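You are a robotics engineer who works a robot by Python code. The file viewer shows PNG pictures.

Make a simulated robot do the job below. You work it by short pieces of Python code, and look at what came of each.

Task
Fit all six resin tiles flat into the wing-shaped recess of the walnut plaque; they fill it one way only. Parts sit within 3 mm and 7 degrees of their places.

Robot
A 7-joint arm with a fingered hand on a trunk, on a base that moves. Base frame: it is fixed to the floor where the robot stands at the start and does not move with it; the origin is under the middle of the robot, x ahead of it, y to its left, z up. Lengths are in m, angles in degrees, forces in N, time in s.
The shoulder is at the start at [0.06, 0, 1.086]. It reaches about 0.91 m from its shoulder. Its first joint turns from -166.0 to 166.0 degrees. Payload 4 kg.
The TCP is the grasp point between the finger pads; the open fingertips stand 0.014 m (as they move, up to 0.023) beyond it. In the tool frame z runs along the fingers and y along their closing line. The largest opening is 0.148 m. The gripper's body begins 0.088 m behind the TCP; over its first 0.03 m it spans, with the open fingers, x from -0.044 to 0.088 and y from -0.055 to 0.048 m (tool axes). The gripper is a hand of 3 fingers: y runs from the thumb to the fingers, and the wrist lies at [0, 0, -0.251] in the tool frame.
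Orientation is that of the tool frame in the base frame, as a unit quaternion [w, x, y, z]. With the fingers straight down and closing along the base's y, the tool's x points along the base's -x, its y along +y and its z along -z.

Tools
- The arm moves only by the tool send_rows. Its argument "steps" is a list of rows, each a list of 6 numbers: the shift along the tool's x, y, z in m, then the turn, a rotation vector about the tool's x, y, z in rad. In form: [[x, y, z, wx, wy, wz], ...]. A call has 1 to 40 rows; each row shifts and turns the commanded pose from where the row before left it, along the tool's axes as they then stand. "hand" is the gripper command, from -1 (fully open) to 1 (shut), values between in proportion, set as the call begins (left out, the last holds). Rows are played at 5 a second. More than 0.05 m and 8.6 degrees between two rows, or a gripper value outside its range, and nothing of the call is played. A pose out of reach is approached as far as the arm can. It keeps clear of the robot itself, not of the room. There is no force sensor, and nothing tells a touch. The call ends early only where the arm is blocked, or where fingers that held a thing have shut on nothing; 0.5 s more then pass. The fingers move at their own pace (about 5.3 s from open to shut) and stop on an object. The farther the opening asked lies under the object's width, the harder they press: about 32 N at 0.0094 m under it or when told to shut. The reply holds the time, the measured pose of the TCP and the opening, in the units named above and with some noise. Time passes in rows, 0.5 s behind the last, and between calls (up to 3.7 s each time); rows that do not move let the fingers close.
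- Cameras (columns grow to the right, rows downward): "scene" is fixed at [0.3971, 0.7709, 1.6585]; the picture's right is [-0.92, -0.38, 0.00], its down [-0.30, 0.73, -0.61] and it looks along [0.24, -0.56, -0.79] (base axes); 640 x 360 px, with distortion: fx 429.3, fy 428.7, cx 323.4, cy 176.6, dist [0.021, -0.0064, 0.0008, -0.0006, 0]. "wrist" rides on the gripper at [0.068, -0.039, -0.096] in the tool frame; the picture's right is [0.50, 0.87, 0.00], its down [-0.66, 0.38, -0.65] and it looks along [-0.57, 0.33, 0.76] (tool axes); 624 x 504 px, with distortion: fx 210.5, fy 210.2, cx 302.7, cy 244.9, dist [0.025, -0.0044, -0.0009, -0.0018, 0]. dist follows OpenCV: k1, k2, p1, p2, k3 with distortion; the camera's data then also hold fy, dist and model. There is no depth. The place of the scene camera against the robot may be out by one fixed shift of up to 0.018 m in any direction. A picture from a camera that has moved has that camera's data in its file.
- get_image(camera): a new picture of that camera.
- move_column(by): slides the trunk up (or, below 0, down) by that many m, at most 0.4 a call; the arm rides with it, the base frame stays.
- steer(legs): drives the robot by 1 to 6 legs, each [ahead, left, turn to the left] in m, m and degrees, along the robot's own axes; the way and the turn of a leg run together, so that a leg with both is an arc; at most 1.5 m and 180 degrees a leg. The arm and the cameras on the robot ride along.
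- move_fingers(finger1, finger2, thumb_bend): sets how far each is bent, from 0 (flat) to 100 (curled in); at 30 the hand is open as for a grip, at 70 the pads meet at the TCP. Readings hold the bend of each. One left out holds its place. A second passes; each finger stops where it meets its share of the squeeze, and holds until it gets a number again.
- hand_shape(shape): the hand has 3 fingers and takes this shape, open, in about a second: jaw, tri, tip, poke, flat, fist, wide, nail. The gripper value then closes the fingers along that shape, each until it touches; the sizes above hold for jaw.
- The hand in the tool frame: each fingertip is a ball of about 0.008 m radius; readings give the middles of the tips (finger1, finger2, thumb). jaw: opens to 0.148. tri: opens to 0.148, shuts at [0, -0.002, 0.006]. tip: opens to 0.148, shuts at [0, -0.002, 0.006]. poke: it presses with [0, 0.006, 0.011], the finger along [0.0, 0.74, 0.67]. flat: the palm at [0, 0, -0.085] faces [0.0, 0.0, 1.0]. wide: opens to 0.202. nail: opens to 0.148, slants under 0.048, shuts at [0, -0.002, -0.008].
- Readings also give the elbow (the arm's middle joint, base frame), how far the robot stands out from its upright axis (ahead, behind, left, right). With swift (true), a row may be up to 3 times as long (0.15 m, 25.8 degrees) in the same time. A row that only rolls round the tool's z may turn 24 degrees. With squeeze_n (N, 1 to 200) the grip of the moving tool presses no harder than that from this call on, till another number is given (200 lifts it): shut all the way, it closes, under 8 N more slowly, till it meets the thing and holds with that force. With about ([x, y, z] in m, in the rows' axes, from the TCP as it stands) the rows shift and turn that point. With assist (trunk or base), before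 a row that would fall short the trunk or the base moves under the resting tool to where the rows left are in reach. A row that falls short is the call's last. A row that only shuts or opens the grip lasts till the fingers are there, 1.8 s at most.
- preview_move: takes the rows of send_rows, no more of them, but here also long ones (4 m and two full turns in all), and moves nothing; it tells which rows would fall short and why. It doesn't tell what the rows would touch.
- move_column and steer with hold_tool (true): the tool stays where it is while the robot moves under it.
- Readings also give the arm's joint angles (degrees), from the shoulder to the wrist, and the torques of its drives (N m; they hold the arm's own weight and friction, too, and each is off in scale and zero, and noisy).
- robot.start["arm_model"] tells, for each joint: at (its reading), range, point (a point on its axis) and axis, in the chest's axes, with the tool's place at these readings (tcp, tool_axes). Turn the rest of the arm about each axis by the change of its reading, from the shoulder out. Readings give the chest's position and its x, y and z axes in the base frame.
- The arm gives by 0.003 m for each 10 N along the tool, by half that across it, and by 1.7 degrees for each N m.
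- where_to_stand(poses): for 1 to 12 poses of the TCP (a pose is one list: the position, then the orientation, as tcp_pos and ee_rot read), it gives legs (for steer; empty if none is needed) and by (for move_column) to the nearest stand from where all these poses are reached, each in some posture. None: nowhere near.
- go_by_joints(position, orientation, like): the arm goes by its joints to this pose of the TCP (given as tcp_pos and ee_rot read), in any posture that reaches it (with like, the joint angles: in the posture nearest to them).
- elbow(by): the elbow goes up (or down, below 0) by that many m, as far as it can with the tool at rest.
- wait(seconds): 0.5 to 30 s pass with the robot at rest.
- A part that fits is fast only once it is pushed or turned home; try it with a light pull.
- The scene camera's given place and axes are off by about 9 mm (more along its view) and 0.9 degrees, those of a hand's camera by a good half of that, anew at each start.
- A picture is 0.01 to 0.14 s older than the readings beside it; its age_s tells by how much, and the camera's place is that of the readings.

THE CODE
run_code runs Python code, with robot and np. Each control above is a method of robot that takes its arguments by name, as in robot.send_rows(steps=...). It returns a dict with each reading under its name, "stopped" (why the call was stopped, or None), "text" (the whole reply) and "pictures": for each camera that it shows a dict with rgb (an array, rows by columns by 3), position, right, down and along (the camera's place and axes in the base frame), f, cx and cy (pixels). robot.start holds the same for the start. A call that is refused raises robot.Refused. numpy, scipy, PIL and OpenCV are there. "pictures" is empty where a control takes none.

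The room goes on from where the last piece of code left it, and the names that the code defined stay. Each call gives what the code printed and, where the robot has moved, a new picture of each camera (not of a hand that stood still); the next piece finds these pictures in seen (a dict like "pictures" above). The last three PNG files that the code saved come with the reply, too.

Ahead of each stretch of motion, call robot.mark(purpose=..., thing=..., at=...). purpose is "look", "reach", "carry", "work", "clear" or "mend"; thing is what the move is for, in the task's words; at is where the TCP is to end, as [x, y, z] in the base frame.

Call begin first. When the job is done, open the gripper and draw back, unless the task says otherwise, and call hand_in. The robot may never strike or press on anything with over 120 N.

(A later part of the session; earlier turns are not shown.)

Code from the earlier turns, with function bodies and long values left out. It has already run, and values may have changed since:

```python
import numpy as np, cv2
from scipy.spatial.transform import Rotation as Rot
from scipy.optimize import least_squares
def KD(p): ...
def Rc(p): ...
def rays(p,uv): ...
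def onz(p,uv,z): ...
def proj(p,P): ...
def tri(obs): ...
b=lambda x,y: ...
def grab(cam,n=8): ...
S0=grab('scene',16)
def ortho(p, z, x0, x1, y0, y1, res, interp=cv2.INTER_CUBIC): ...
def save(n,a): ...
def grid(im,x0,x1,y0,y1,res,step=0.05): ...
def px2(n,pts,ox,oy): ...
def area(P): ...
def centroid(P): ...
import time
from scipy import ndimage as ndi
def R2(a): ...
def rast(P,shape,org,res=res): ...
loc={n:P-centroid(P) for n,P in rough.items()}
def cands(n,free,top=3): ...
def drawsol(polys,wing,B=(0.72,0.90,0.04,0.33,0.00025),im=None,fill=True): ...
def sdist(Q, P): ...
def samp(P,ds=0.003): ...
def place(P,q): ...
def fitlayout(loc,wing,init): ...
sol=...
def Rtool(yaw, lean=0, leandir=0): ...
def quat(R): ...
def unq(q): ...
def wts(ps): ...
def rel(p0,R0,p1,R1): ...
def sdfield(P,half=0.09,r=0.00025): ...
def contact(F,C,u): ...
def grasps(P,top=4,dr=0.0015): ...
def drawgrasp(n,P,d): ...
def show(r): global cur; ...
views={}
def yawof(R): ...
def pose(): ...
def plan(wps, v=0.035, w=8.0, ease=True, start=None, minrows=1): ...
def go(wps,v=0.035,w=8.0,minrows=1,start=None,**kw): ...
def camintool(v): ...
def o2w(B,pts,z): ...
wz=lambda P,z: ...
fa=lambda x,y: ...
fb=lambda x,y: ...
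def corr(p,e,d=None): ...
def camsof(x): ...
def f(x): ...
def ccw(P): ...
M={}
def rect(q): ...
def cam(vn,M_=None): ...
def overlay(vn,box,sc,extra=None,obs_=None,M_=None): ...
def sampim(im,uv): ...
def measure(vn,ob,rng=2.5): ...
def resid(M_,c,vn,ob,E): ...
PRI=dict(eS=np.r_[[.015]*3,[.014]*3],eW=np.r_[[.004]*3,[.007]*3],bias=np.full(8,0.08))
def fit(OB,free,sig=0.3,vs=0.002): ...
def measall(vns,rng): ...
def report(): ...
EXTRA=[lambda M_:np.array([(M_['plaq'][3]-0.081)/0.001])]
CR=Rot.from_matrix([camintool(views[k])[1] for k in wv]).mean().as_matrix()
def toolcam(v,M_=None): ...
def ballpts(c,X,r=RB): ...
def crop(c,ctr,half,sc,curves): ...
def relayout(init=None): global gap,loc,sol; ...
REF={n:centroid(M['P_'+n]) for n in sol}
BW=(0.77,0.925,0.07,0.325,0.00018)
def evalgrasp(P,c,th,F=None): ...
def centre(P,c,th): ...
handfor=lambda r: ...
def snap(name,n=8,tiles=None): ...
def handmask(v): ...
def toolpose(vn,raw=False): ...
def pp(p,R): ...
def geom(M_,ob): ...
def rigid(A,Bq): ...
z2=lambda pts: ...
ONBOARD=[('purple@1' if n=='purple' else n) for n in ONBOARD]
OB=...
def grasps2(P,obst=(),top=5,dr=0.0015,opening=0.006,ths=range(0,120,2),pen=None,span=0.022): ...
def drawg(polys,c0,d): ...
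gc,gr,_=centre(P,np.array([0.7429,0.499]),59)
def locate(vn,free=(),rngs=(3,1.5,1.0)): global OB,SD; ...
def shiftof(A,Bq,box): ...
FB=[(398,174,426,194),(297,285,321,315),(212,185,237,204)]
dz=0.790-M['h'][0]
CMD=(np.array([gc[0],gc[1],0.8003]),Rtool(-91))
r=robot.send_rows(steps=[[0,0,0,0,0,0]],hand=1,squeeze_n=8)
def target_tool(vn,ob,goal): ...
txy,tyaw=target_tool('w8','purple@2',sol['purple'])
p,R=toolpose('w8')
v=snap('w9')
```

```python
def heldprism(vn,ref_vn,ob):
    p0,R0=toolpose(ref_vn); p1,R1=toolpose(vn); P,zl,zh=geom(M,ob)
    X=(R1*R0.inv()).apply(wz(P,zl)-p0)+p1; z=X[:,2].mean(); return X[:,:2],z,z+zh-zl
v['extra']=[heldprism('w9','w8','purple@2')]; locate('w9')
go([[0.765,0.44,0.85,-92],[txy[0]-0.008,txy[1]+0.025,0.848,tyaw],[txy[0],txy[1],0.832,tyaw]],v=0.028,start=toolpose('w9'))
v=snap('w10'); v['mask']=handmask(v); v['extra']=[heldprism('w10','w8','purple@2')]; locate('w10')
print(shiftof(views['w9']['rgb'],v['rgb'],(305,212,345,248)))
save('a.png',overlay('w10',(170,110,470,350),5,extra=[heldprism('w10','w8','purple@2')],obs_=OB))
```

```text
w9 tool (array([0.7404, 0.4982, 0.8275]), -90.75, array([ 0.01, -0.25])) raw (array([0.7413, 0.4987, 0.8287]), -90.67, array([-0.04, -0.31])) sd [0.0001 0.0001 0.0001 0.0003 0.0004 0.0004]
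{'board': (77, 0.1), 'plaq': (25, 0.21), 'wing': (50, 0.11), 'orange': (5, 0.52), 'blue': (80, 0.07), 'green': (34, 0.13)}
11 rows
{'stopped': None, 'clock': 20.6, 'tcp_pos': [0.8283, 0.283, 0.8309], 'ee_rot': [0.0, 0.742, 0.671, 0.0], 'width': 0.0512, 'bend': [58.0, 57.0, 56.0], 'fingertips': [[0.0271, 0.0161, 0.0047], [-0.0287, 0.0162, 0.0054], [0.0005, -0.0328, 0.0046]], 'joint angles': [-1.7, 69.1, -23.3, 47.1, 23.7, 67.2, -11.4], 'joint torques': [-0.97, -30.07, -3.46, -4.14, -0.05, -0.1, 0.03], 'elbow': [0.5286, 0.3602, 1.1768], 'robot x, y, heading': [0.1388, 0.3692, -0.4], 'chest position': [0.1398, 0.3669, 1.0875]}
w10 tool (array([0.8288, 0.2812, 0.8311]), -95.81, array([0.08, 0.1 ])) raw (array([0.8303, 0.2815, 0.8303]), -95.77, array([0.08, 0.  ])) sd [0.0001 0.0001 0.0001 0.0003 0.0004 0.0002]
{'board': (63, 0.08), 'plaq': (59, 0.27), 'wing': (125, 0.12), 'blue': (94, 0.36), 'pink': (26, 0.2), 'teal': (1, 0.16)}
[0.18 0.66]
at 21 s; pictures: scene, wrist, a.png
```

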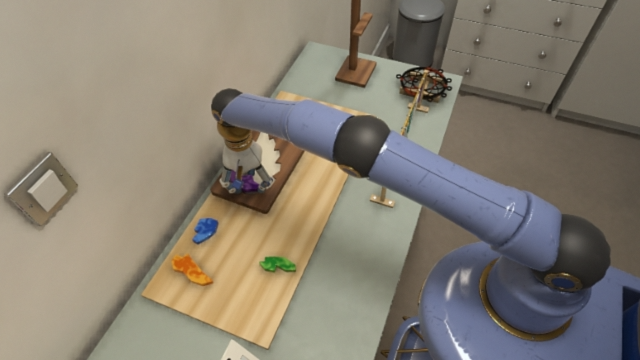

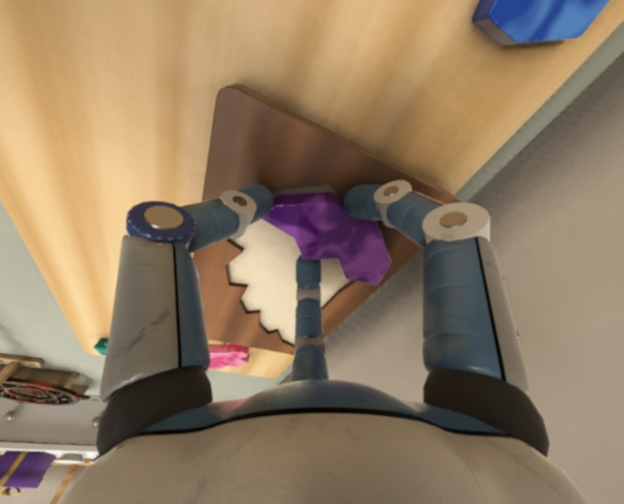

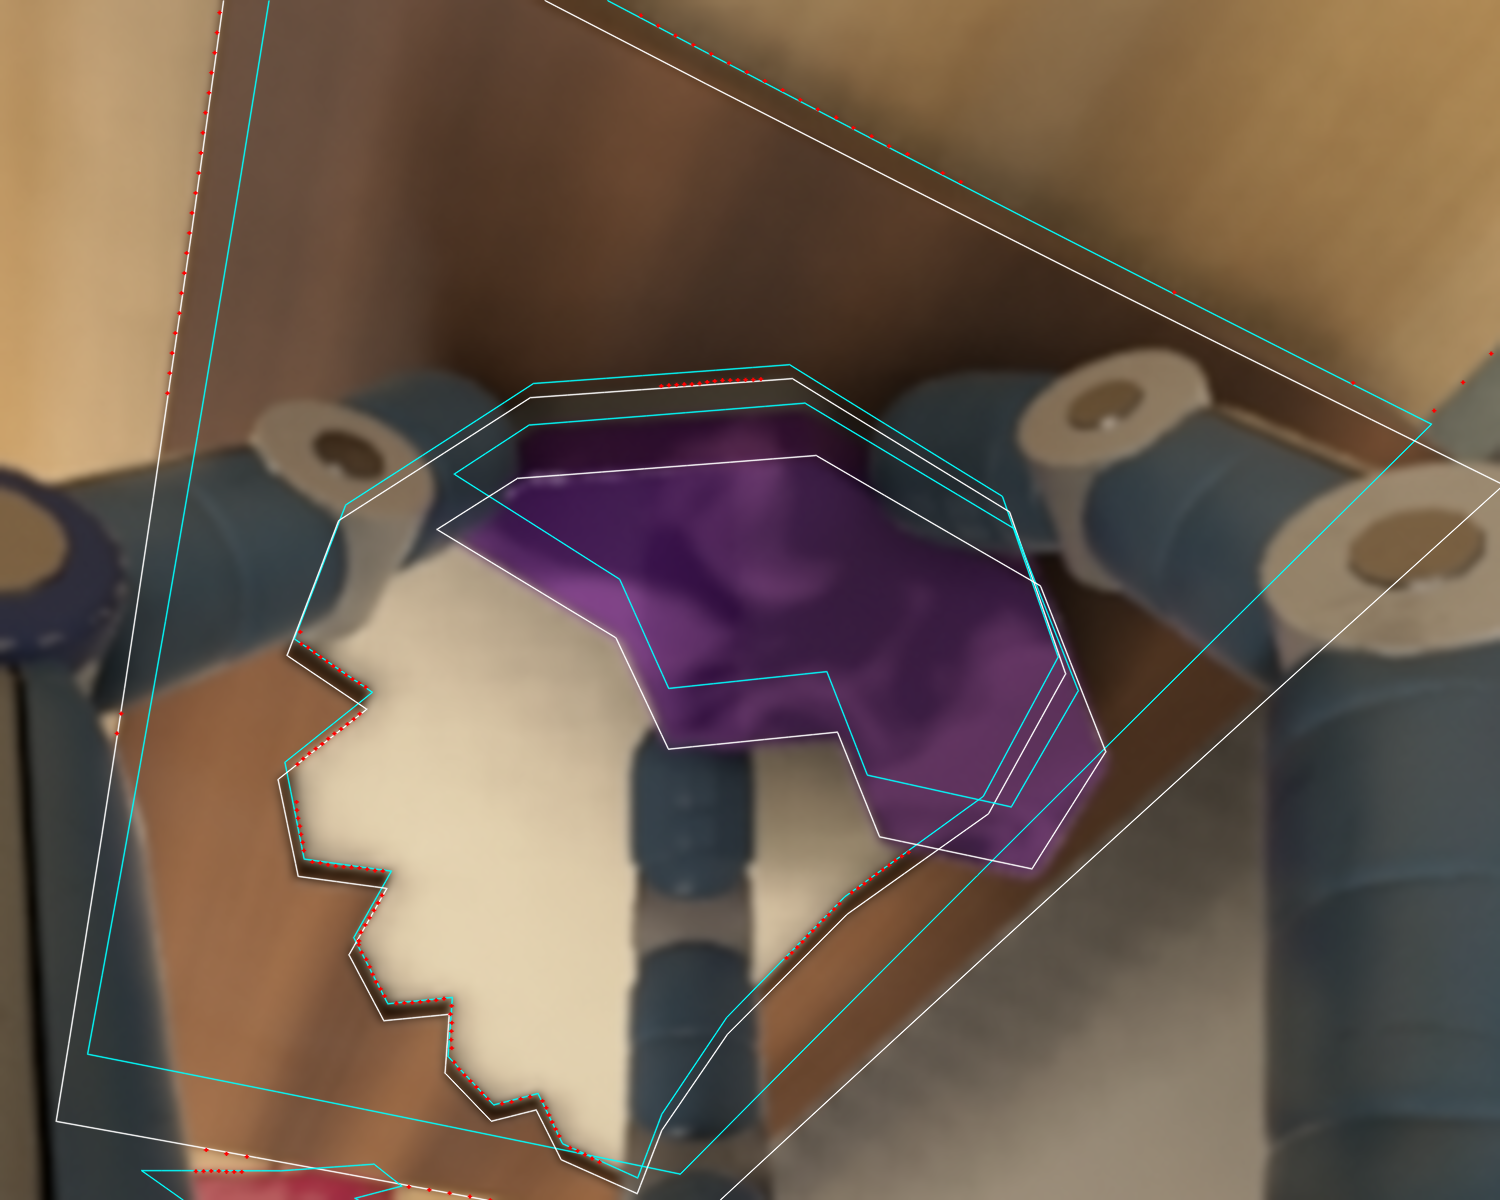

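```python
M['bias']=np.zeros(16); PRI['bias']=np.full(16,0.08); M['bev']=np.array([0.0004]); PRI['bev']=np.array([0.0006]); M['pbev']=np.array([0.0]); PRI['pbev']=np.array([0.0006])
def geom(M_,ob):
    z0,hp,dr,t=M_['h']
    if ob=='board': return rect(M_['board']),z0-M_['hb'][0],z0
    if ob=='plaq': return rect(M_['plaq']),z0+M_['pf'][0],z0+hp
    if ob=='wing': return M_['wing'],z0+hp-dr,z0+hp
    if '@' in ob:
        n=ob.split('@')[0]; q=M_['q_'+ob]; z=q[3] if len(q)>3 else (z0+hp-dr if '@in' in ob else z0)
        return place(M_['P_'+n]-REF[n],q),z,z+t
    return M_['P_'+ob],z0,z0+t
def edgepts(M_,ob,i,t,top,o):
    P,zl,zh=geom(M_,ob); E=P[(i+1)%len(P)]-P[i]; X=P[i]+t[:,None]*E; z=np.where(top,zh,zl)
    if ob not in('board','wing'):
        b_=M_['pbev' if ob=='plaq' else 'bev'][0]
        nn=np.c_[E[:,1],-E[:,0]]/np.linalg.norm(E,axis=1)[:,None]; ph=np.arctan2(np.abs(((X-o[:2])*nn).sum(1)),o[2]-z)
        X=X-nn*(top*b_*(1-np.cos(ph)))[:,None]; z=z-top*b_*(1-np.sin(ph))
    if '@' in ob and len(M_['q_'+ob])>3:
        q=M_['q_'+ob]; hh=z-zl; z=z+(X-q[:2])@q[4:6]; X=X-hh[:,None]*q[4:6]
    return np.c_[X,z]
def measure(vn,ob,rng=2.5):
    c=cam(vn); V=views[vn]
    if 'spl' not in V: V['spl']=np.stack([ndi.spline_filter(V['rgb'][...,k].astype(float)) for k in range(3)],-1).astype(np.float32)
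    P,zl,zh=geom(M,ob); o=c['position']; out=dict(i=[],t=[],top=[],uv=[],n=[],w=[]); Hh,Ww=V['mask'].shape
    istile=ob not in('board','plaq','wing')
    others=[geom(M,k) for k in ['plaq']+V['tiles'] if k!=ob and not(k=='plaq' and(ob=='wing' or(istile and zl>0.8)))]+V.get('extra',[])
    for i in range(len(P)):
        A,Bq=P[i],P[(i+1)%len(P)]; L=np.linalg.norm(Bq-A); e=(Bq-A)/L; nn=np.array([e[1],-e[0]])
        facing=(o[:2]-A)@nn>0; top=(facing if ob=='wing' else not facing)
        ep=lambda t:edgepts(M,ob,np.full(len(t),i),t,np.full(len(t),top),o)
        ts=np.linspace(0,1,300); X=ep(ts); cc=(X-o)@c['R']; ok=cc[:,2]>0.5*np.linalg.norm(cc,axis=1)
        if ok.sum()<3: continue
        ts=ts[ok];X=X[ok]; uv=proj(c,X); sL=np.r_[0,np.cumsum(np.linalg.norm(np.diff(uv,axis=0),axis=1))]
        step={'board':8,'plaq':4}.get(ob,1.5)
        if sL[-1]<3.6: continue
        mg=min(2.5,max(1.7,sL[-1]*.12))
        tt=np.interp(np.linspace(mg,sL[-1]-mg,max(1,int((sL[-1]-2*mg)/step)+1)),sL,ts)
        if ob=='plaq': tt=tt[(tt*L>0.014)&((1-tt)*L>0.014)]
        if not len(tt): continue
        X=ep(tt); uv=proj(c,X); tg=proj(c,X+np.r_[e,0]*1e-4)-uv; tg/=np.linalg.norm(tg,axis=1)[:,None]
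        n=np.c_[tg[:,1],-tg[:,0]]; n*=np.sign(((proj(c,X+np.r_[nn,0]*1e-4)-uv)*n).sum(1))[:,None]
        ok=(uv[:,0]>5)&(uv[:,0]<Ww-6)&(uv[:,1]>5)&(uv[:,1]<Hh-6)
        ok&=V['mask'][np.clip(uv[:,1],0,Hh-1).astype(int),np.clip(uv[:,0],0,Ww-1).astype(int)]==0
        if not ok.any(): continue
        D={off:rays(c,uv+off*n) for off in(-2.5,-2.2,-.7,0,.7,2.2,2.5)}
        at=lambda off,zz:(o+D[off]*((zz-o[2])/D[off][:,2])[:,None])[:,:2]
        for Q,l_,h_ in others:
            if np.linalg.norm(at(0,h_)-Q.mean(0),axis=1).min()>np.linalg.norm(Q-Q.mean(0),axis=1).max()+0.06: continue
            hit=np.array([np.any([sdist(at(off,zz),Q)<0 for zz in np.linspace(l_,h_,3)],0) for off in(-2.5,0,2.5)])
            behind=istile and h_<=X[:,2].mean()+0.0015
            ontop=np.all([sdist(at(off,h_),Q)<0 for off in(-.7,2.5)],0)
            ok&=~hit.any(0)|(ontop&behind)
        for off in(0.7,2.2):
            for zz in np.linspace(zl,zh,4)[slice(0,3) if top else slice(1,4)]:
                if ob=='wing': ok&=sdist(at(-off,zz),P)<0
                else: ok&=sdist(at(off,zz),P)>-0.0003
        if istile and zl>0.8:
            Wp,wl,wh=geom(M,'wing'); ins=np.array([sdist(at(off,zz),Wp)<0 for off in(-.7,2.5) for zz in(wl,wh)]); ok&=ins.all(0)|~ins[[1,3]].any(0)
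            if X[:,2].mean()<wh: ok&=ins.all(0)
        if ob=='plaq': ok&=sdist(at(2.5,zl),rect(M['board']))<0
        if not ok.any(): continue
        ss=np.arange(-rng-2,rng+2.01,0.1); ks=np.where(ok)[0]
        PR=np.mean([sampim(V['spl'],uv[ks,None]+ss[None,:,None]*n[ks,None]+d*tg[ks,None]) for d in(-.6,0,.6)],0)
        for k,pr in zip(ks,PR):
            m=len(ss)//2; d=pr[m+20]-pr[m-20]
            if np.linalg.norm(d)<20: continue
            g=np.gradient(pr@d/np.linalg.norm(d),0.1); j=20+g[20:-20].argmax()
            if j in(20,len(ss)-21) or g[j]<7: continue
            wgt=np.clip(g[j-15:j+16]-0.5*g[j],0,None); sx=(wgt*ss[j-15:j+16]).sum()/wgt.sum()
            for a_,b_ in zip(out,(i,tt[k],top,uv[k]+sx*n[k],n[k],min(1,g[j]/30)*(1 if top else 0.6))): out[a_].append(b_)
    return {k:np.array(v_) for k,v_ in out.items()}
def resid(M_,c,vn,ob,E):
    uv=proj(c,edgepts(M_,ob,E['i'],E['t'],E['top'],c['position']))
    bi={'board':0,'plaq':1,'wing':2}.get(ob,3)+8*vn.startswith('S')+4*(~E['top'])
    return (((uv-E['uv'])*E['n']).sum(1)+M_['bias'][bi])*E['w']
QP={}  # priors on held-tile poses: key -> function(M_) giving residuals
DSIG=np.array([.0008,.0008,.0008,.0012,.0012,.0012])
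def fit(OB,free,sig=0.25,vs=0.002,iters=4):
    free=[k for k in free if k in M]; idx=dict(zip(free,np.r_[0,np.cumsum([M[k].size for k in free])])); N=sum(M[k].size for k in free); M0={k:M[k].copy() for k in free}
    for it in range(iters):
        Hs=np.eye(N)*1.0; gs=np.zeros(N)
        def add(fn,deps,robust,camdeps=()):
            r0=fn(True); cols=[];J=[]
            for k in deps:
                if k not in idx: continue
                for j in range(M[k].size):
                    M[k].flat[j]+=1e-6; J.append((fn(k in camdeps)-r0)/1e-6); M[k].flat[j]-=1e-6; cols.append(idx[k]+j)
            if not cols: return
            J=np.array(J); w_=1/(1+r0*r0) if robust else np.ones(len(r0))
            Hs[np.ix_(cols,cols)]+=(J*w_)@J.T; gs[cols]+=(J*w_)@r0
        for (vn,ob),E in OB.items():
            c0=cam(vn); cd=['eS'] if vn.startswith('S') else ['eW','d_'+vn]
            od={'board':['board','hb'],'plaq':['plaq','pf','pbev'],'wing':['wing']}.get(ob,['P_'+ob.split('@')[0],'q_'+ob,'bev'])
            add(lambda cc:resid(M,cam(vn) if cc else c0,vn,ob,E)/sig,cd+od+['h','bias'],True,cd)
        for k in free:
            if k in PRI: add(lambda _:M[k]/PRI[k],[k],False)
            elif k.startswith('d_'): add(lambda _:M[k]/DSIG,[k],False)
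            elif k.startswith('P_') or k=='wing': add(lambda _:(M[k]-M0[k]).ravel()/vs,[k],False)
            elif k in QP: add(lambda _:QP[k][0](),QP[k][1],False)
        for g in EXTRA: add(lambda _:g(M),['h','plaq'],False)
        dx=-np.linalg.solve(Hs,gs)
        for k in free: M[k]+=dx[idx[k]:idx[k]+M[k].size].reshape(M[k].shape)
    sd=np.sqrt(np.diag(np.linalg.inv(Hs)))
    return {k:sd[idx[k]:idx[k]+M[k].size] for k in free}
for k in M: M[k]=np.ascontiguousarray(M[k],float)
wv=['w0','w1','w2','w3','w4','w5','w7','w9','w10']
t_=time.time()
for rng in(1.5,1.0):
    OB=measall(['S']+wv,rng); SD=fit(OB,list(M))
report(); print(time.time()-t_); relayout()
save('a.png',drawsol({n:place(loc[n],q) for n,q in sol.items()},M['wing'],BW))
print({k:(len(E['i']),round(float(np.median(np.abs(resid(M,cam(k[0]),*k,E)))),2)) for k,E in OB.items() if k[0] in('w7','w10','w3','w2')})
```

```text
eS [-0.0116 -0.0064 -0.0164 -0.0094 -0.0171  0.0021] [0.0014 0.0014 0.0011 0.0012 0.0012 0.001 ]
eW [-0.003   0.0059 -0.0013  0.0064 -0.006  -0.0002] [0.0004 0.0003 0.0004 0.0005 0.0007 0.0008]
d_w0 [ 0.0002  0.0006  0.0006  0.0008 -0.0005  0.0006] 
d_w1 [-0.0004  0.     -0.      0.     -0.0002  0.0007] 
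d_w2 [-0.0001  0.0005  0.0001 -0.0011 -0.001  -0.0011] 
d_w3 [ 0.0008  0.0006  0.0011  0.0012  0.0006 -0.0003] 
h [0.79   0.0194 0.004  0.0125] [0.0002 0.0001 0.0001 0.0001]
board [0.7755 0.257  0.0209 0.1514 0.3491] [0.0002 0.0002 0.0009 0.0002 0.0003]
plaq [0.844  0.1978 0.0018 0.081  0.1299] [0.001  0.0002 0.001  0.001  0.0002]
bias [ 0.0067 -0.058   0.1613 -0.1917  0.0443 -0.1763  0.0173 -0.3364  0.0347 -0.0272  0.0489 -0.1111 -0.0377 -0.1005 -0.0234 -0.1387] [0.0484 0.0608 0.0485 0.0397 0.0705 0.0643 0.0545 0.0408 0.0543 0.0628 0.0457 0.0397 0.0628 0.0602 0.0565 0.0478]
hb [0.0017] [0.0005]
d_w4 [ 0.0001 -0.     -0.0007 -0.001  -0.0013  0.0015] 
pf [0.0016] [0.0002]
q_purple@1 [ 0.7647  0.4976 -0.0534] [0.0001 0.0001 0.0014]
d_w5 [-0.0004 -0.0001 -0.0006  0.0018  0.0013 -0.0002] 
d_w6 [-0. -0.  0. -0. -0. -0.] 
d_w7 [-0.0005 -0.0002 -0.     -0.0007  0.0002  0.0004] 
d_w8 [-0.  0.  0.  0.  0. -0.] 
q_purple@2 [ 0.764   0.4965 -0.0568] [1. 1. 1.]
d_w9 [-0.0002 -0.0002 -0.0011  0.0003  0.0005 -0.0014] 
d_w10 [-0.001  -0.0002  0.0009 -0.0002  0.0001 -0.0003] 
bev [-0.0002] [0.0003]
pbev [-0.0001] [0.0003]
8.432856321334839
gap 0.0009707822332980459 rms 0.7470632198319288 {'purple': ([0.8514, 0.2778], -8.38), 'pink': ([0.8704, 0.2244], -125.23), 'orange': ([0.8757, 0.1445], 118.0), 'blue': ([0.8153, 0.2463], -120.91), 'green': ([0.8391, 0.1494], 111.15), 'teal': ([0.8203, 0.2008], -41.57)}
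{('w2', 'board'): (38, 0.06), ('w2', 'plaq'): (94, 0.06), ('w2', 'wing'): (227, 0.03), ('w2', 'orange'): (31, 0.08), ('w2', 'blue'): (25, 0.07), ('w2', 'purple'): (46, 0.09), ('w2', 'green'): (131, 0.06), ('w2', 'pink'): (17, 0.06), ('w2', 'teal'): (113, 0.04), ('w3', 'board'): (92, 0.09), ('w3', 'plaq'): (26, 0.12), ('w3', 'wing'): (81, 0.03), ('w3', 'orange'): (73, 0.09), ('w3', 'blue'): (42, 0.04), ('w3', 'purple'): (110, 0.08), ('w3', 'green'): (111, 0.07), ('w3', 'teal'): (51, 0.07), ('w7', 'board'): (73, 0.07), ('w7', 'plaq'): (21, 0.09), ('w7', 'wing'): (41, 0.06), ('w7', 'orange'): (20, 0.07), ('w7', 'blue'): (81, 0.04), ('w7', 'purple@1'): (167, 0.06), ('w7', 'green'): (47, 0.07), ('w10', 'board'): (61, 0.05), ('w10', 'plaq'): (67, 0.07), ('w10', 'wing'): (127, 0.04), ('w10', 'blue'): (84, 0.11), ('w10', 'pink'): (28, 0.09), ('w10', 'teal'): (2, 0.13)}
at 21 s; pictures: a.png
```

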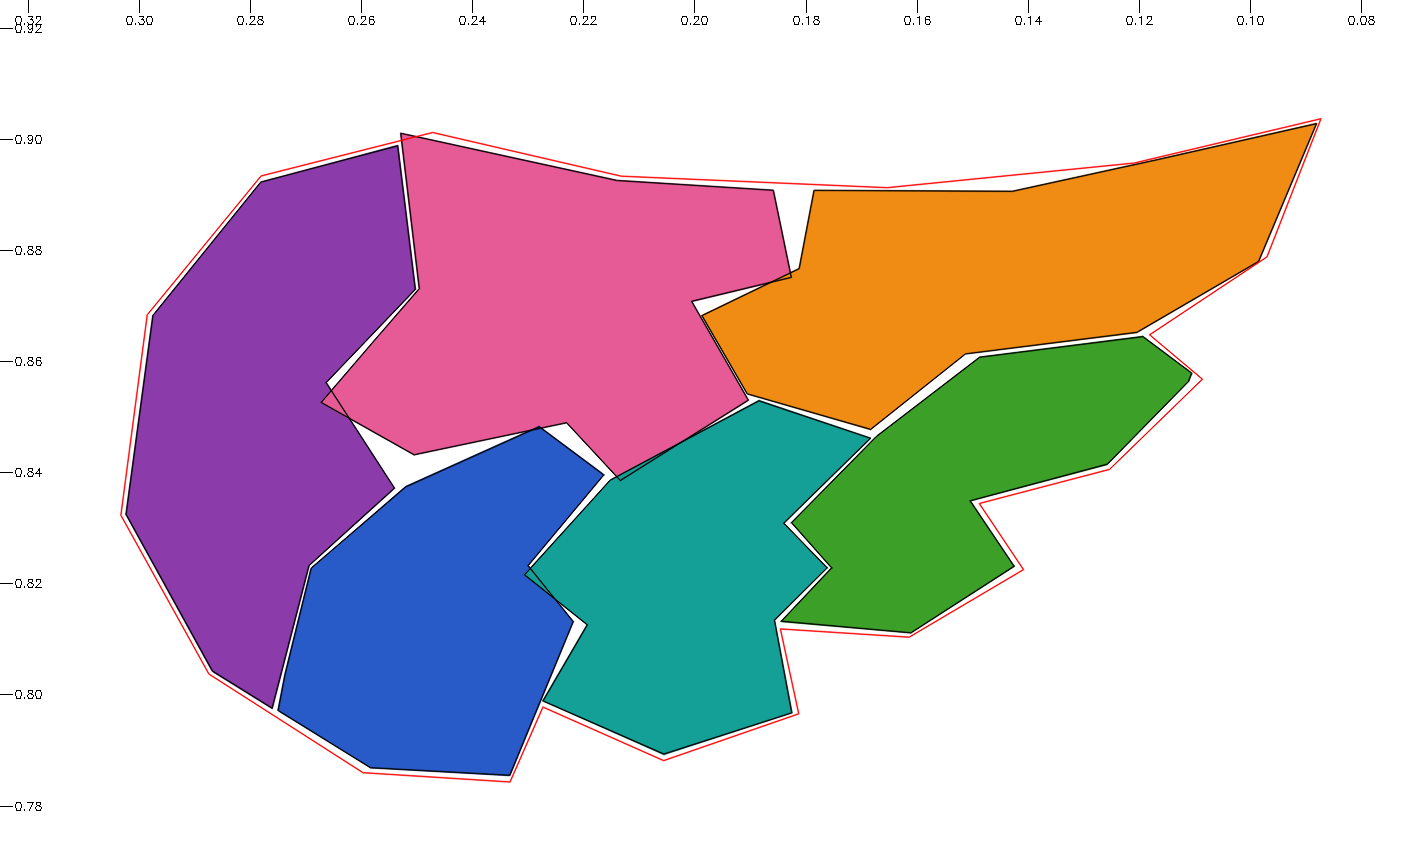

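```python
def unplace(n,Pw): q=sol[n]; return ccw((np.array(Pw)-q[:2])@R2(q[2])+REF[n])
M['P_pink']=np.ascontiguousarray(unplace('pink',[(0.8992,0.252),(0.873,0.249),(0.856,0.265),(0.838,0.253),(0.849,0.228),(0.840,0.215),(0.854,0.191),(0.869,0.200),(0.877,0.183),(0.891,0.184),(0.8925,0.214),(0.9003,0.247)]))
M['P_orange']=np.ascontiguousarray(unplace('orange',[(0.891,0.181),(0.876,0.181),(0.868,0.1985),(0.854,0.190),(0.848,0.168),(0.8613,0.151),(0.865,0.120),(0.879,0.098),(0.9025,0.089),(0.895,0.121),(0.8905,0.165)]))
Pw=place(loc['teal'],sol['teal'])
for old,new in(((0.8215,0.2305),(0.823,0.2285)),((0.8125,0.219),(0.813,0.2205))): Pw[np.linalg.norm(Pw-old,axis=1).argmin()]=new
M['P_teal']=np.ascontiguousarray(unplace('teal',Pw))
def dropv(n,pt):
    Pw=place(loc[n],sol[n]); i=np.linalg.norm(Pw-pt,axis=1).argmin(); print(n,Pw[i]); M['P_'+n]=np.ascontiguousarray(np.delete(M['P_'+n],i,0))
dropv('green',(0.856,0.111)); print(place(loc['blue'],sol['blue']))
dropv('blue',(0.806,0.273))
def holdpose(vn,ref_vn,ob,name,sz=0.0006,ss=0.012):
    def pred():
        p0,R0=toolpose(ref_vn); p1,R1=toolpose(vn); q=M['q_'+ob]; D=R1*R0.inv()
        z=geom(M,ob)[1]; sl=q[4:6] if len(q)>3 else np.zeros(2)
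        X=D.apply(np.r_[q[:2],z]-p0)+p1; nz=D.apply(np.r_[-sl,1]); ex=D.apply([1,0,0])
        return np.r_[X[:2],q[2]+np.arctan2(ex[1],ex[0]),X[2],-nz[:2]/nz[2]]
    M['q_'+name]=pred(); V=views[vn]; V['tiles']=[t for t in V['tiles'] if t.split('@')[0]!=name.split('@')[0]]+[name]; V.pop('extra',None)
    QP['q_'+name]=(lambda:(M['q_'+name]-pred())/[.002,.002,.04,sz,ss,ss],['q_'+name,'q_'+ob,'d_'+vn,'d_'+ref_vn],pred)
holdpose('w8','w7','purple@1','purple@h8'); holdpose('w9','w8','purple@h8','purple@h9',0.0003,0.005); holdpose('w10','w9','purple@h9','purple@h10'); M.pop('q_purple@2')
wv=['w0','w1','w2','w3','w4','w5','w7','w8','w9','w10']
for rng in(2.5,1.5,1.0):
    OB=measall(['S']+wv,rng); SD=fit(OB,list(M))
print(M['h'],M['bev'],M['bias']); relayout()
for k in('purple@h8','purple@h9','purple@h10'): print(k,M['q_'+k],'pred',QP['q_'+k][2](),SD['q_'+k])
def wallfit(n):
    # pose that keeps an even gap to the recess wall only
    Q=samp(loc[n],0.002); d=-sdist(place(Q,sol[n]),M['wing']); Q=Q[d<0.0018]
    o=least_squares(lambda x:(-sdist(place(Q,x[:3]),M['wing'])-x[3])*1000,np.r_[sol[n],gap],loss='soft_l1',f_scale=0.2,x_scale=[.001,.001,.02,.001]); return o.x,np.std(o.fun)
print(wallfit('purple'),wallfit('green'))
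save('a.png',overlay('w10',(220,150,430,310),7,obs_=OB))
save('b.png',drawsol({**{n:place(loc[n],q) for n,q in sol.items()}},M['wing'],BW))
```

```text
green [0.8564 0.1112]
[[0.8483 0.228 ]
 [0.8374 0.2521]
 [0.8228 0.2691]
 [0.8036 0.2738]
 [0.7972 0.275 ]
 [0.7869 0.2584]
 [0.7855 0.2333]
 [0.8132 0.2219]
 [0.8233 0.23  ]
 [0.8396 0.2164]]
blue [0.8036 0.2738]
[0.7899 0.0194 0.004  0.0125] [-0.0001] [-0.0004 -0.0551  0.1729 -0.2075  0.0561 -0.1749  0.0151 -0.3159  0.0324 -0.0262  0.0574 -0.1432 -0.0509 -0.1014 -0.0282 -0.1365]
gap 0.0008607846172168464 rms 0.5273665650073844 {'purple': ([0.8515, 0.278], -8.36), 'pink': ([0.8709, 0.2247], -125.68), 'orange': ([0.8753, 0.1443], 118.14), 'blue': ([0.8157, 0.2462], -121.19), 'green': ([0.8391, 0.1489], 111.05), 'teal': ([0.8203, 0.2009], -41.92)}
purple@h8 [ 0.765   0.4967 -0.053   0.7906  0.0118  0.0058] pred [ 0.7648  0.4972 -0.0532  0.7896 -0.0016 -0.0003] [0.0001 0.0001 0.0027 0.0002 0.003  0.006 ]
purple@h9 [ 0.7644  0.4976 -0.0483  0.8118  0.0247  0.0119] pred [ 0.7642  0.4978 -0.0527  0.8122  0.0202  0.0091] [0.0001 0.0001 0.0026 0.0003 0.0028 0.0062]
purple@h10 [ 0.8528  0.2784 -0.1352  0.8154  0.0304  0.0157] pred [ 0.8525  0.2786 -0.1365  0.8153  0.0205  0.0114] [0.0003 0.0003 0.003  0.0003 0.0033 0.0081]
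(array([ 0.8515,  0.2779, -0.1474,  0.0008]), np.float64(0.14581275550178166)) (array([0.8393, 0.1489, 1.937 , 0.0009]), np.float64(0.21907149035922513))
at 21 s; pictures: a.png, b.png
```

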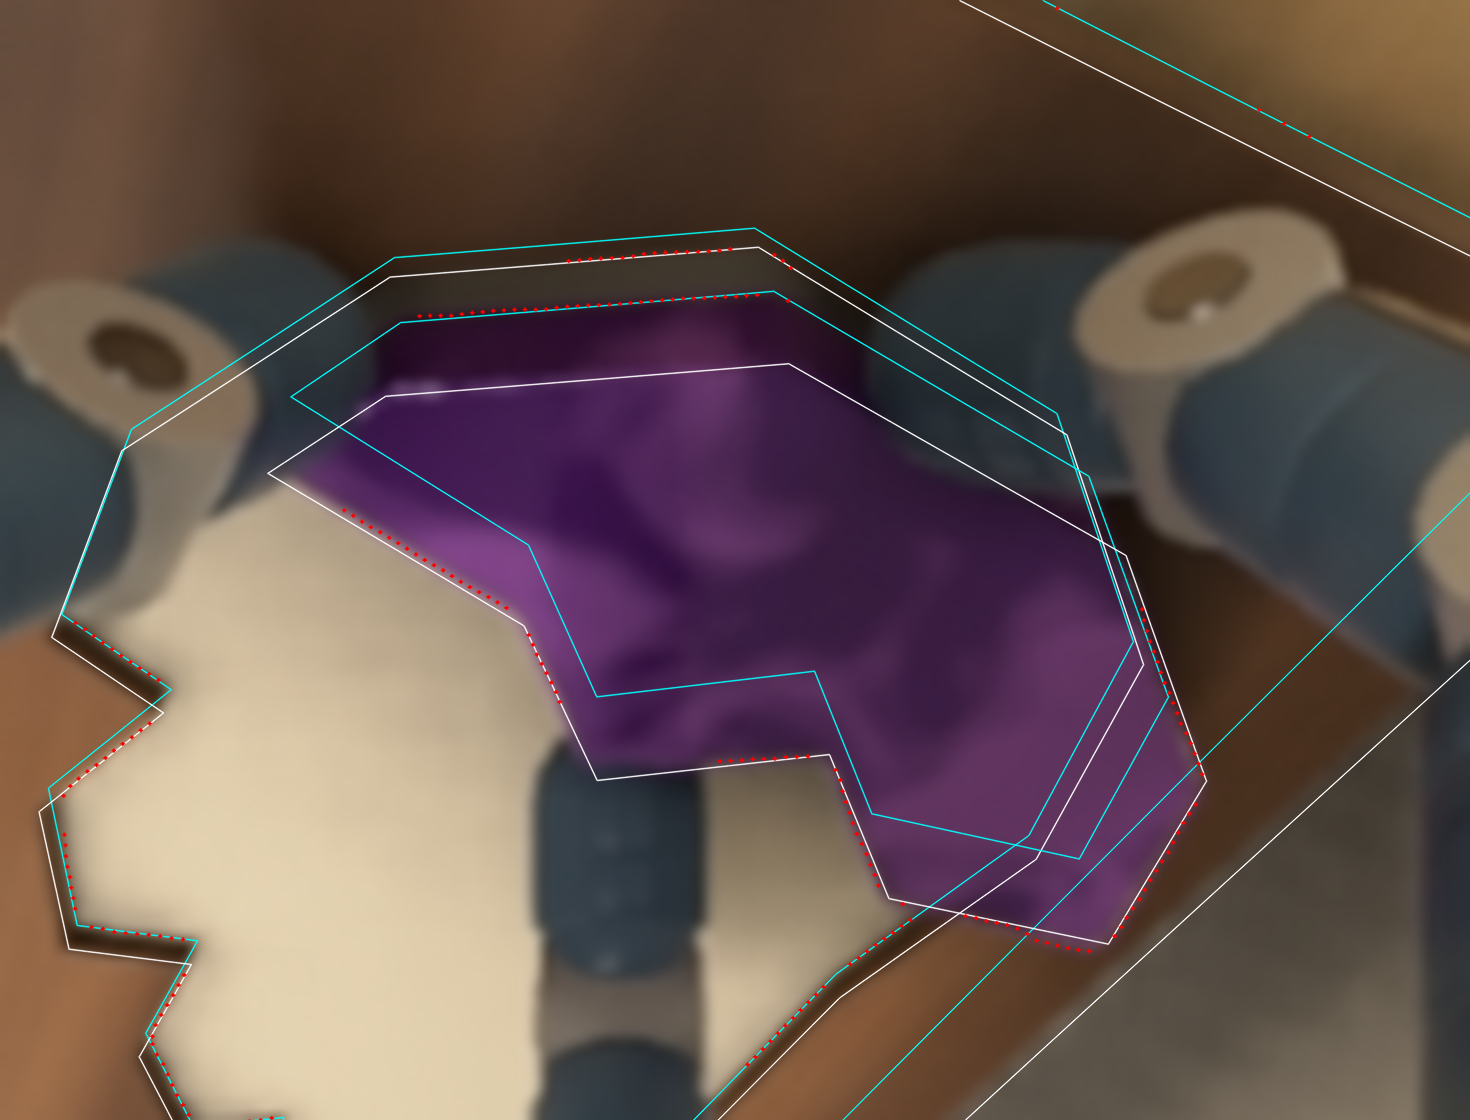

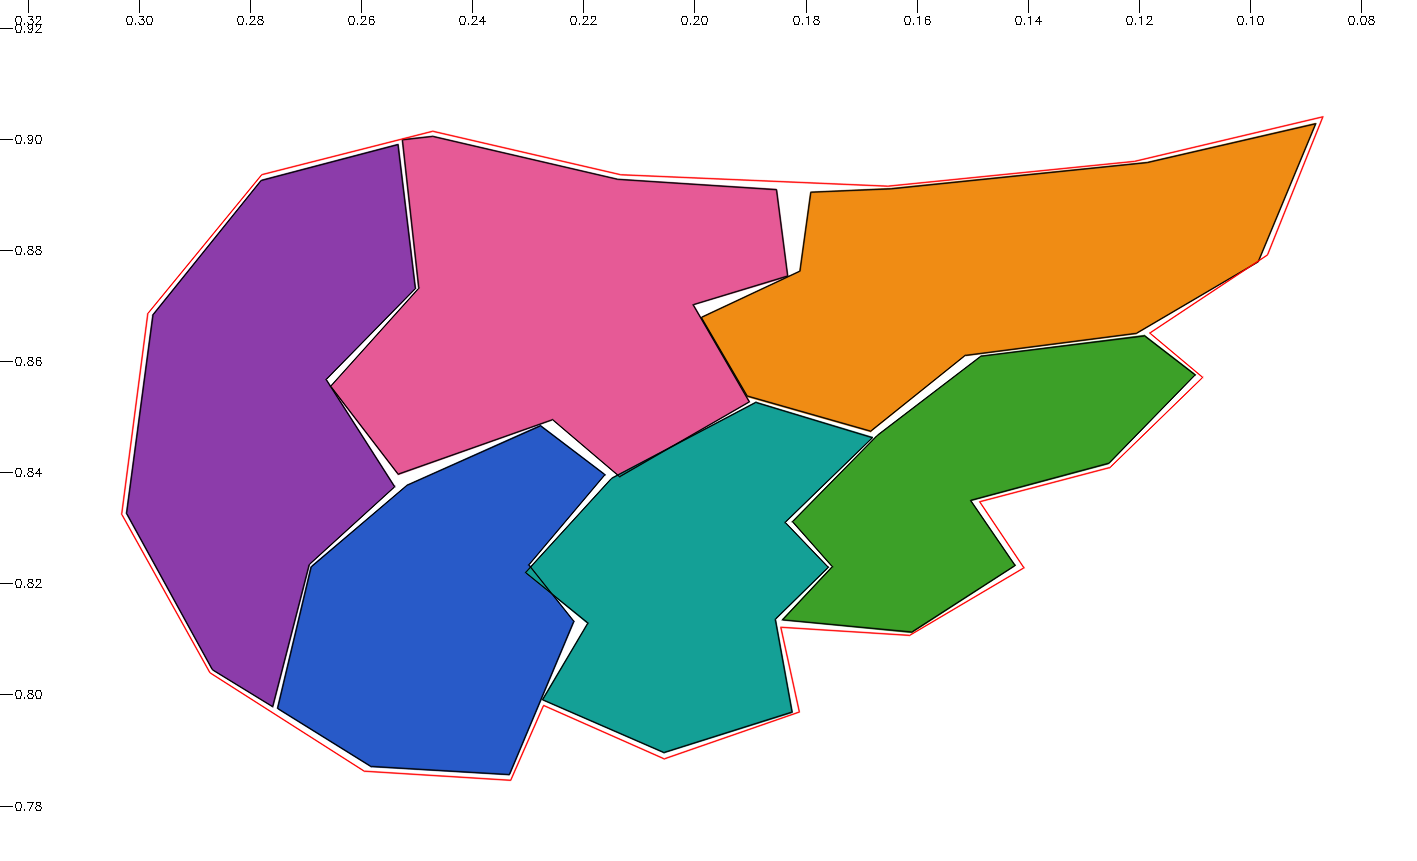

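```python
def qT(q):
    n=np.r_[-q[4:6],1]; n/=np.linalg.norm(n); return np.r_[q[:2],q[3]],Rot.from_rotvec(np.cross([0,0,1],n))*Rot.from_euler('z',q[2])
def toolfor(vn,ob,g):
    g=np.r_[g,np.zeros(6-len(g))]; p,R=toolpose(vn); a_,Ra=qT(M['q_'+ob]); b_,Rb=qT(g); D=Rb*Ra.inv()
    p1=D.apply(p-a_)+b_; R1=D*R; y=yawof(R1); t=np.degrees((R1*Rtool(y).inv()).as_rotvec())
    return [float(x) for x in np.r_[p1,y,t[:2]]]
def overlay(vn,box,sc,extra=None,obs_=None):
    c=cam(vn); x0,y0,x1,y1=box
    im=cv2.resize(c['rgb'][y0:y1,x0:x1],None,fx=sc,fy=sc,interpolation=cv2.INTER_LANCZOS4)
    im=np.ascontiguousarray((255*(np.clip(im,0,255)/255)**0.7).astype(np.uint8))
    f=lambda uv:np.round(np.clip((uv-[x0,y0]+.5)*sc-.5,-1e4,1e4)*16).astype(np.int32)
    for ob in ['wing']+c['tiles']:
        k=len(geom(M,ob)[0]); i=np.repeat(np.arange(k),6); t=np.tile(np.linspace(0,1,6),k)
        for top in((True,) if ob=='wing' else (False,True)):
            X=edgepts(M,ob,i,t,np.full(len(i),top),c['position']); cc=(X-c['position'])@c['R']
            if (cc[:,2]<0.3*np.linalg.norm(cc,axis=1)).any(): continue
            cv2.polylines(im,[f(proj(c,X))],True,(255,255,0) if ob=='wing' else (255,255,255) if top else (0,200,255),1,cv2.LINE_AA,shift=4)
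    for (v_,ob),E in (obs_ or {}).items():
        if v_==vn:
            for u in f(E['uv']): cv2.circle(im,tuple(int(t) for t in u),22,(255,0,0),-1,cv2.LINE_AA,shift=4)
    return im
def snaphold(vn,ref,n,**kw):
    v=snap(vn); v['mask']=handmask(v); nm=n+'@h'+vn[1:]; holdpose(vn,ref,[t for t in views[ref]['tiles'] if t.split('@')[0]==n][0],nm,**kw)
    global OB,SD
    for rng in(3,1.5):
        OB={k:E for k,E in measall([vn],rng).items() if k[1]!=nm}; fit(OB,['d_'+vn],sig=0.4); M['q_'+nm]=QP['q_'+nm][2]()
    locate(vn,['q_'+nm],(2.5,1.5,1.0)); print('pred',QP['q_'+nm][2]())
    save('a.png',overlay(vn,(200,140,440,330),6,obs_=OB)); return v
ZP=M['h'][0]+M['h'][1]
g=np.array([0.8514,0.2775,-0.147])
W=[toolfor('w10','purple@h10',np.r_[g,z]) for z in(ZP+0.003,ZP+0.0008)]; print(W)
go(W,v=0.003,w=1.5,start=toolpose('w10'))
v=snaphold('w11','w10','purple')
```

```text
[[0.8285464239907692, 0.28114302391292323, 0.8286666384511698, -96.4923461876632, -0.8131766738439657, 1.760740571332262], [0.8285464239907692, 0.28114302391292323, 0.8264666384511699, -96.4923461876632, -0.8131766738439657, 1.760740571332262]]
4 rows
{'stopped': None, 'clock': 21.8, 'tcp_pos': [0.8277, 0.2818, 0.8254], 'ee_rot': [-0.007, 0.747, 0.665, -0.015], 'width': 0.0512, 'bend': [58.0, 57.0, 56.0], 'fingertips': [[0.0271, 0.0161, 0.0047], [-0.0287, 0.0162, 0.0054], [0.0005, -0.0328, 0.0046]], 'joint angles': [-1.3, 71.7, -23.8, 42.6, 23.0, 70.7, -9.2], 'joint torques': [-0.75, -29.81, -3.01, -4.27, -0.01, -0.07, -0.01], 'elbow': [0.5289, 0.3574, 1.161], 'robot x, y, heading': [0.1388, 0.3692, -0.4], 'chest position': [0.1399, 0.3669, 1.0875]}
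w11 tool (array([0.8288, 0.2803, 0.8264]), -96.6, array([-0.66,  1.9 ])) raw (array([0.8289, 0.2797, 0.8262]), -96.64, array([-0.68,  1.86])) sd [0.0001 0.0001 0.     0.0002 0.0003 0.0002]
q_purple@h11 [ 0.8516  0.2768 -0.1479  0.8101 -0.0032  0.0002] [0.0001 0.0002 0.003  0.0002 0.0039 0.0067]
{'board': (57, 0.05), 'plaq': (68, 0.08), 'wing': (119, 0.04), 'blue': (61, 0.06), 'pink': (30, 0.07), 'purple@h11': (121, 0.05)}
pred [ 0.8516  0.2766 -0.1491  0.81   -0.0023  0.0026]
at 22 s; pictures: scene, wrist, a.png
```

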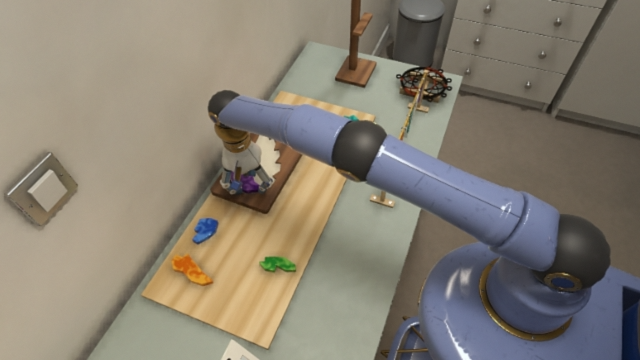

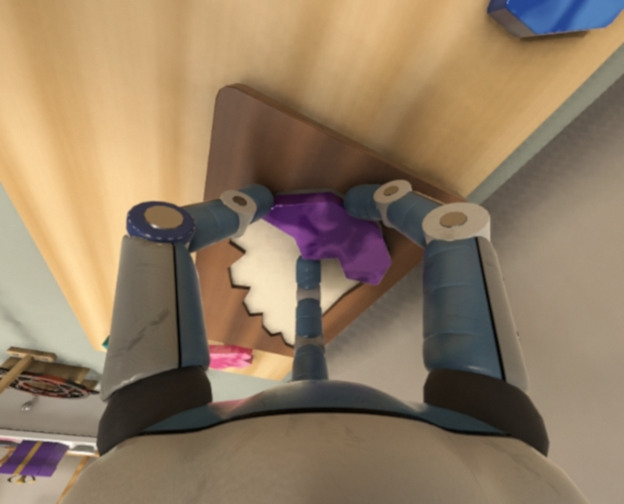

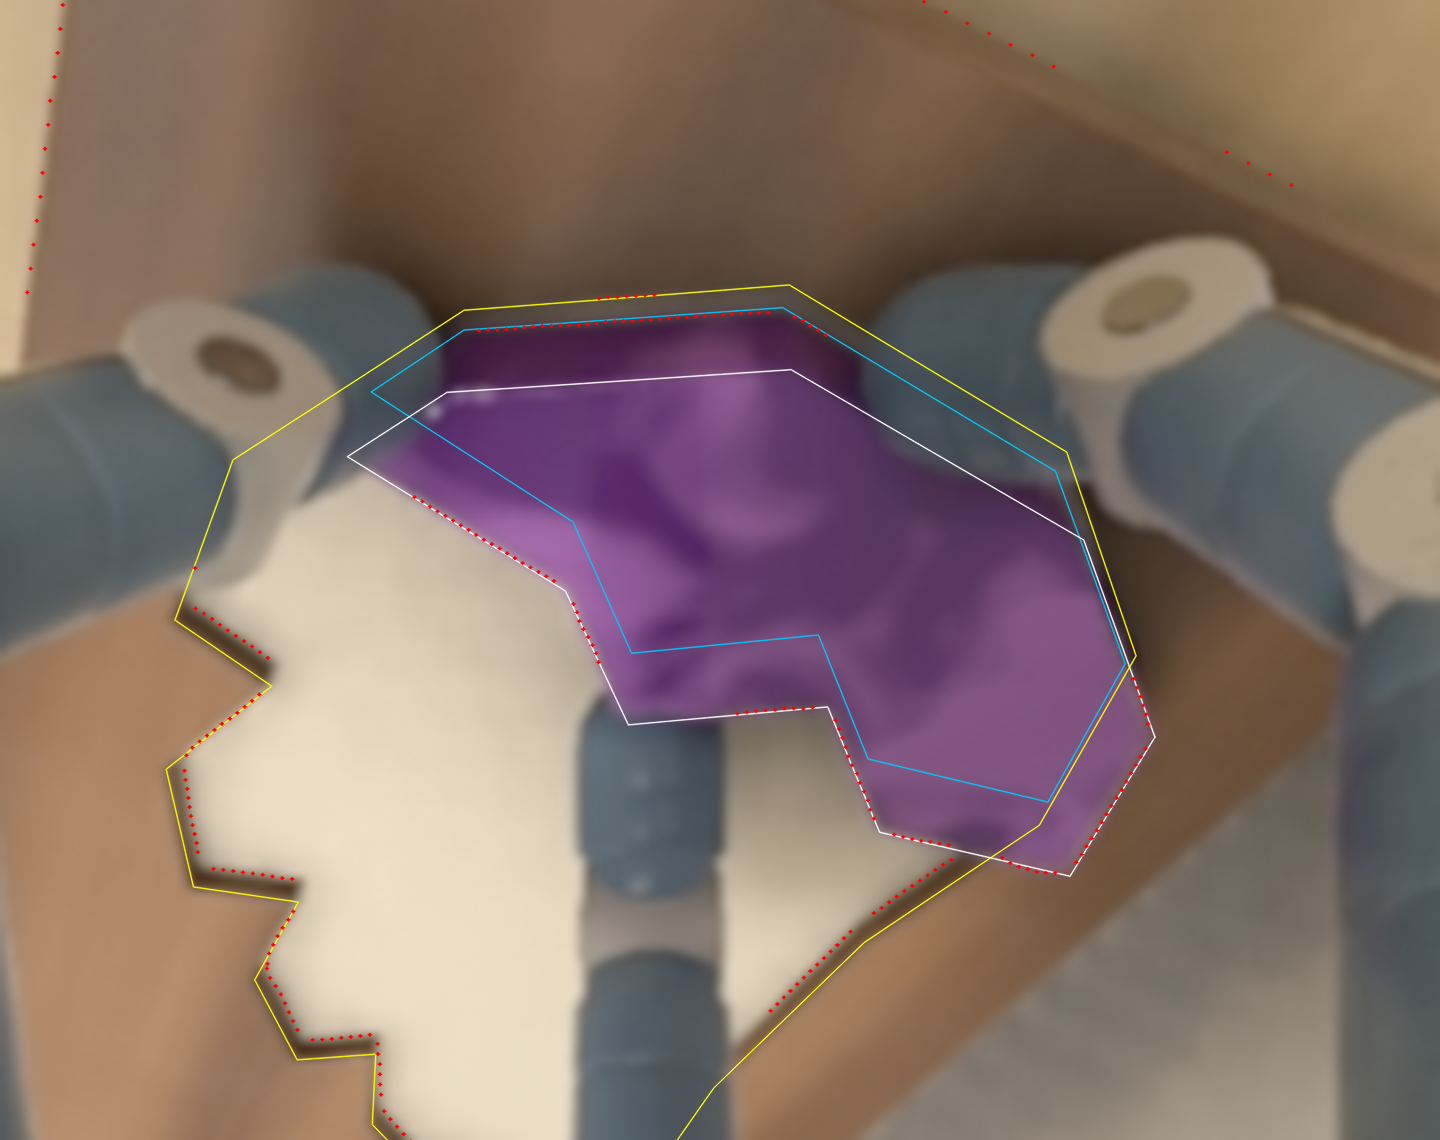

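```python
W=[toolfor('w11','purple@h11',[0.8515,0.2774,-0.147,ZP-0.0006]),toolfor('w11','purple@h11',[0.8515,0.2782,-0.147,ZP-0.0012])]
go(W,v=0.0015,w=1.5,start=toolpose('w11'))
v=snaphold('w12','w11','purple')
```

```text
4 rows
{'stopped': None, 'clock': 22.7, 'tcp_pos': [0.8281, 0.2809, 0.8247], 'ee_rot': [-0.006, 0.747, 0.665, -0.015], 'width': 0.0508, 'bend': [57.0, 57.0, 56.0], 'fingertips': [[0.0268, 0.0162, 0.006], [-0.0278, 0.0171, 0.0046], [0.0005, -0.0328, 0.0046]], 'joint angles': [-1.3, 71.7, -23.8, 42.8, 23.1, 70.4, -9.3], 'joint torques': [-0.6, -28.51, -2.92, -3.57, -0.06, -0.03, -0.03], 'elbow': [0.5289, 0.3574, 1.161], 'robot x, y, heading': [0.1389, 0.3692, -0.4], 'chest position': [0.1397, 0.3669, 1.0875]}
w12 tool (array([0.8289, 0.2807, 0.8256]), -96.58, array([-0.62,  1.8 ])) raw (array([0.8279, 0.2804, 0.8244]), -96.65, array([-0.56,  1.78])) sd [0.0001 0.0001 0.     0.0002 0.0003 0.0002]
q_purple@h12 [ 0.8513  0.2777 -0.1411  0.8092 -0.0051 -0.0065] [0.0001 0.0002 0.0032 0.0003 0.0042 0.0068]
{'board': (55, 0.05), 'plaq': (67, 0.09), 'wing': (114, 0.04), 'blue': (65, 0.08), 'pink': (29, 0.09), 'purple@h12': (83, 0.08)}
pred [ 0.8516  0.2773 -0.1475  0.8093 -0.0014  0.0011]
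at 23 s; pictures: scene, wrist, a.png
```

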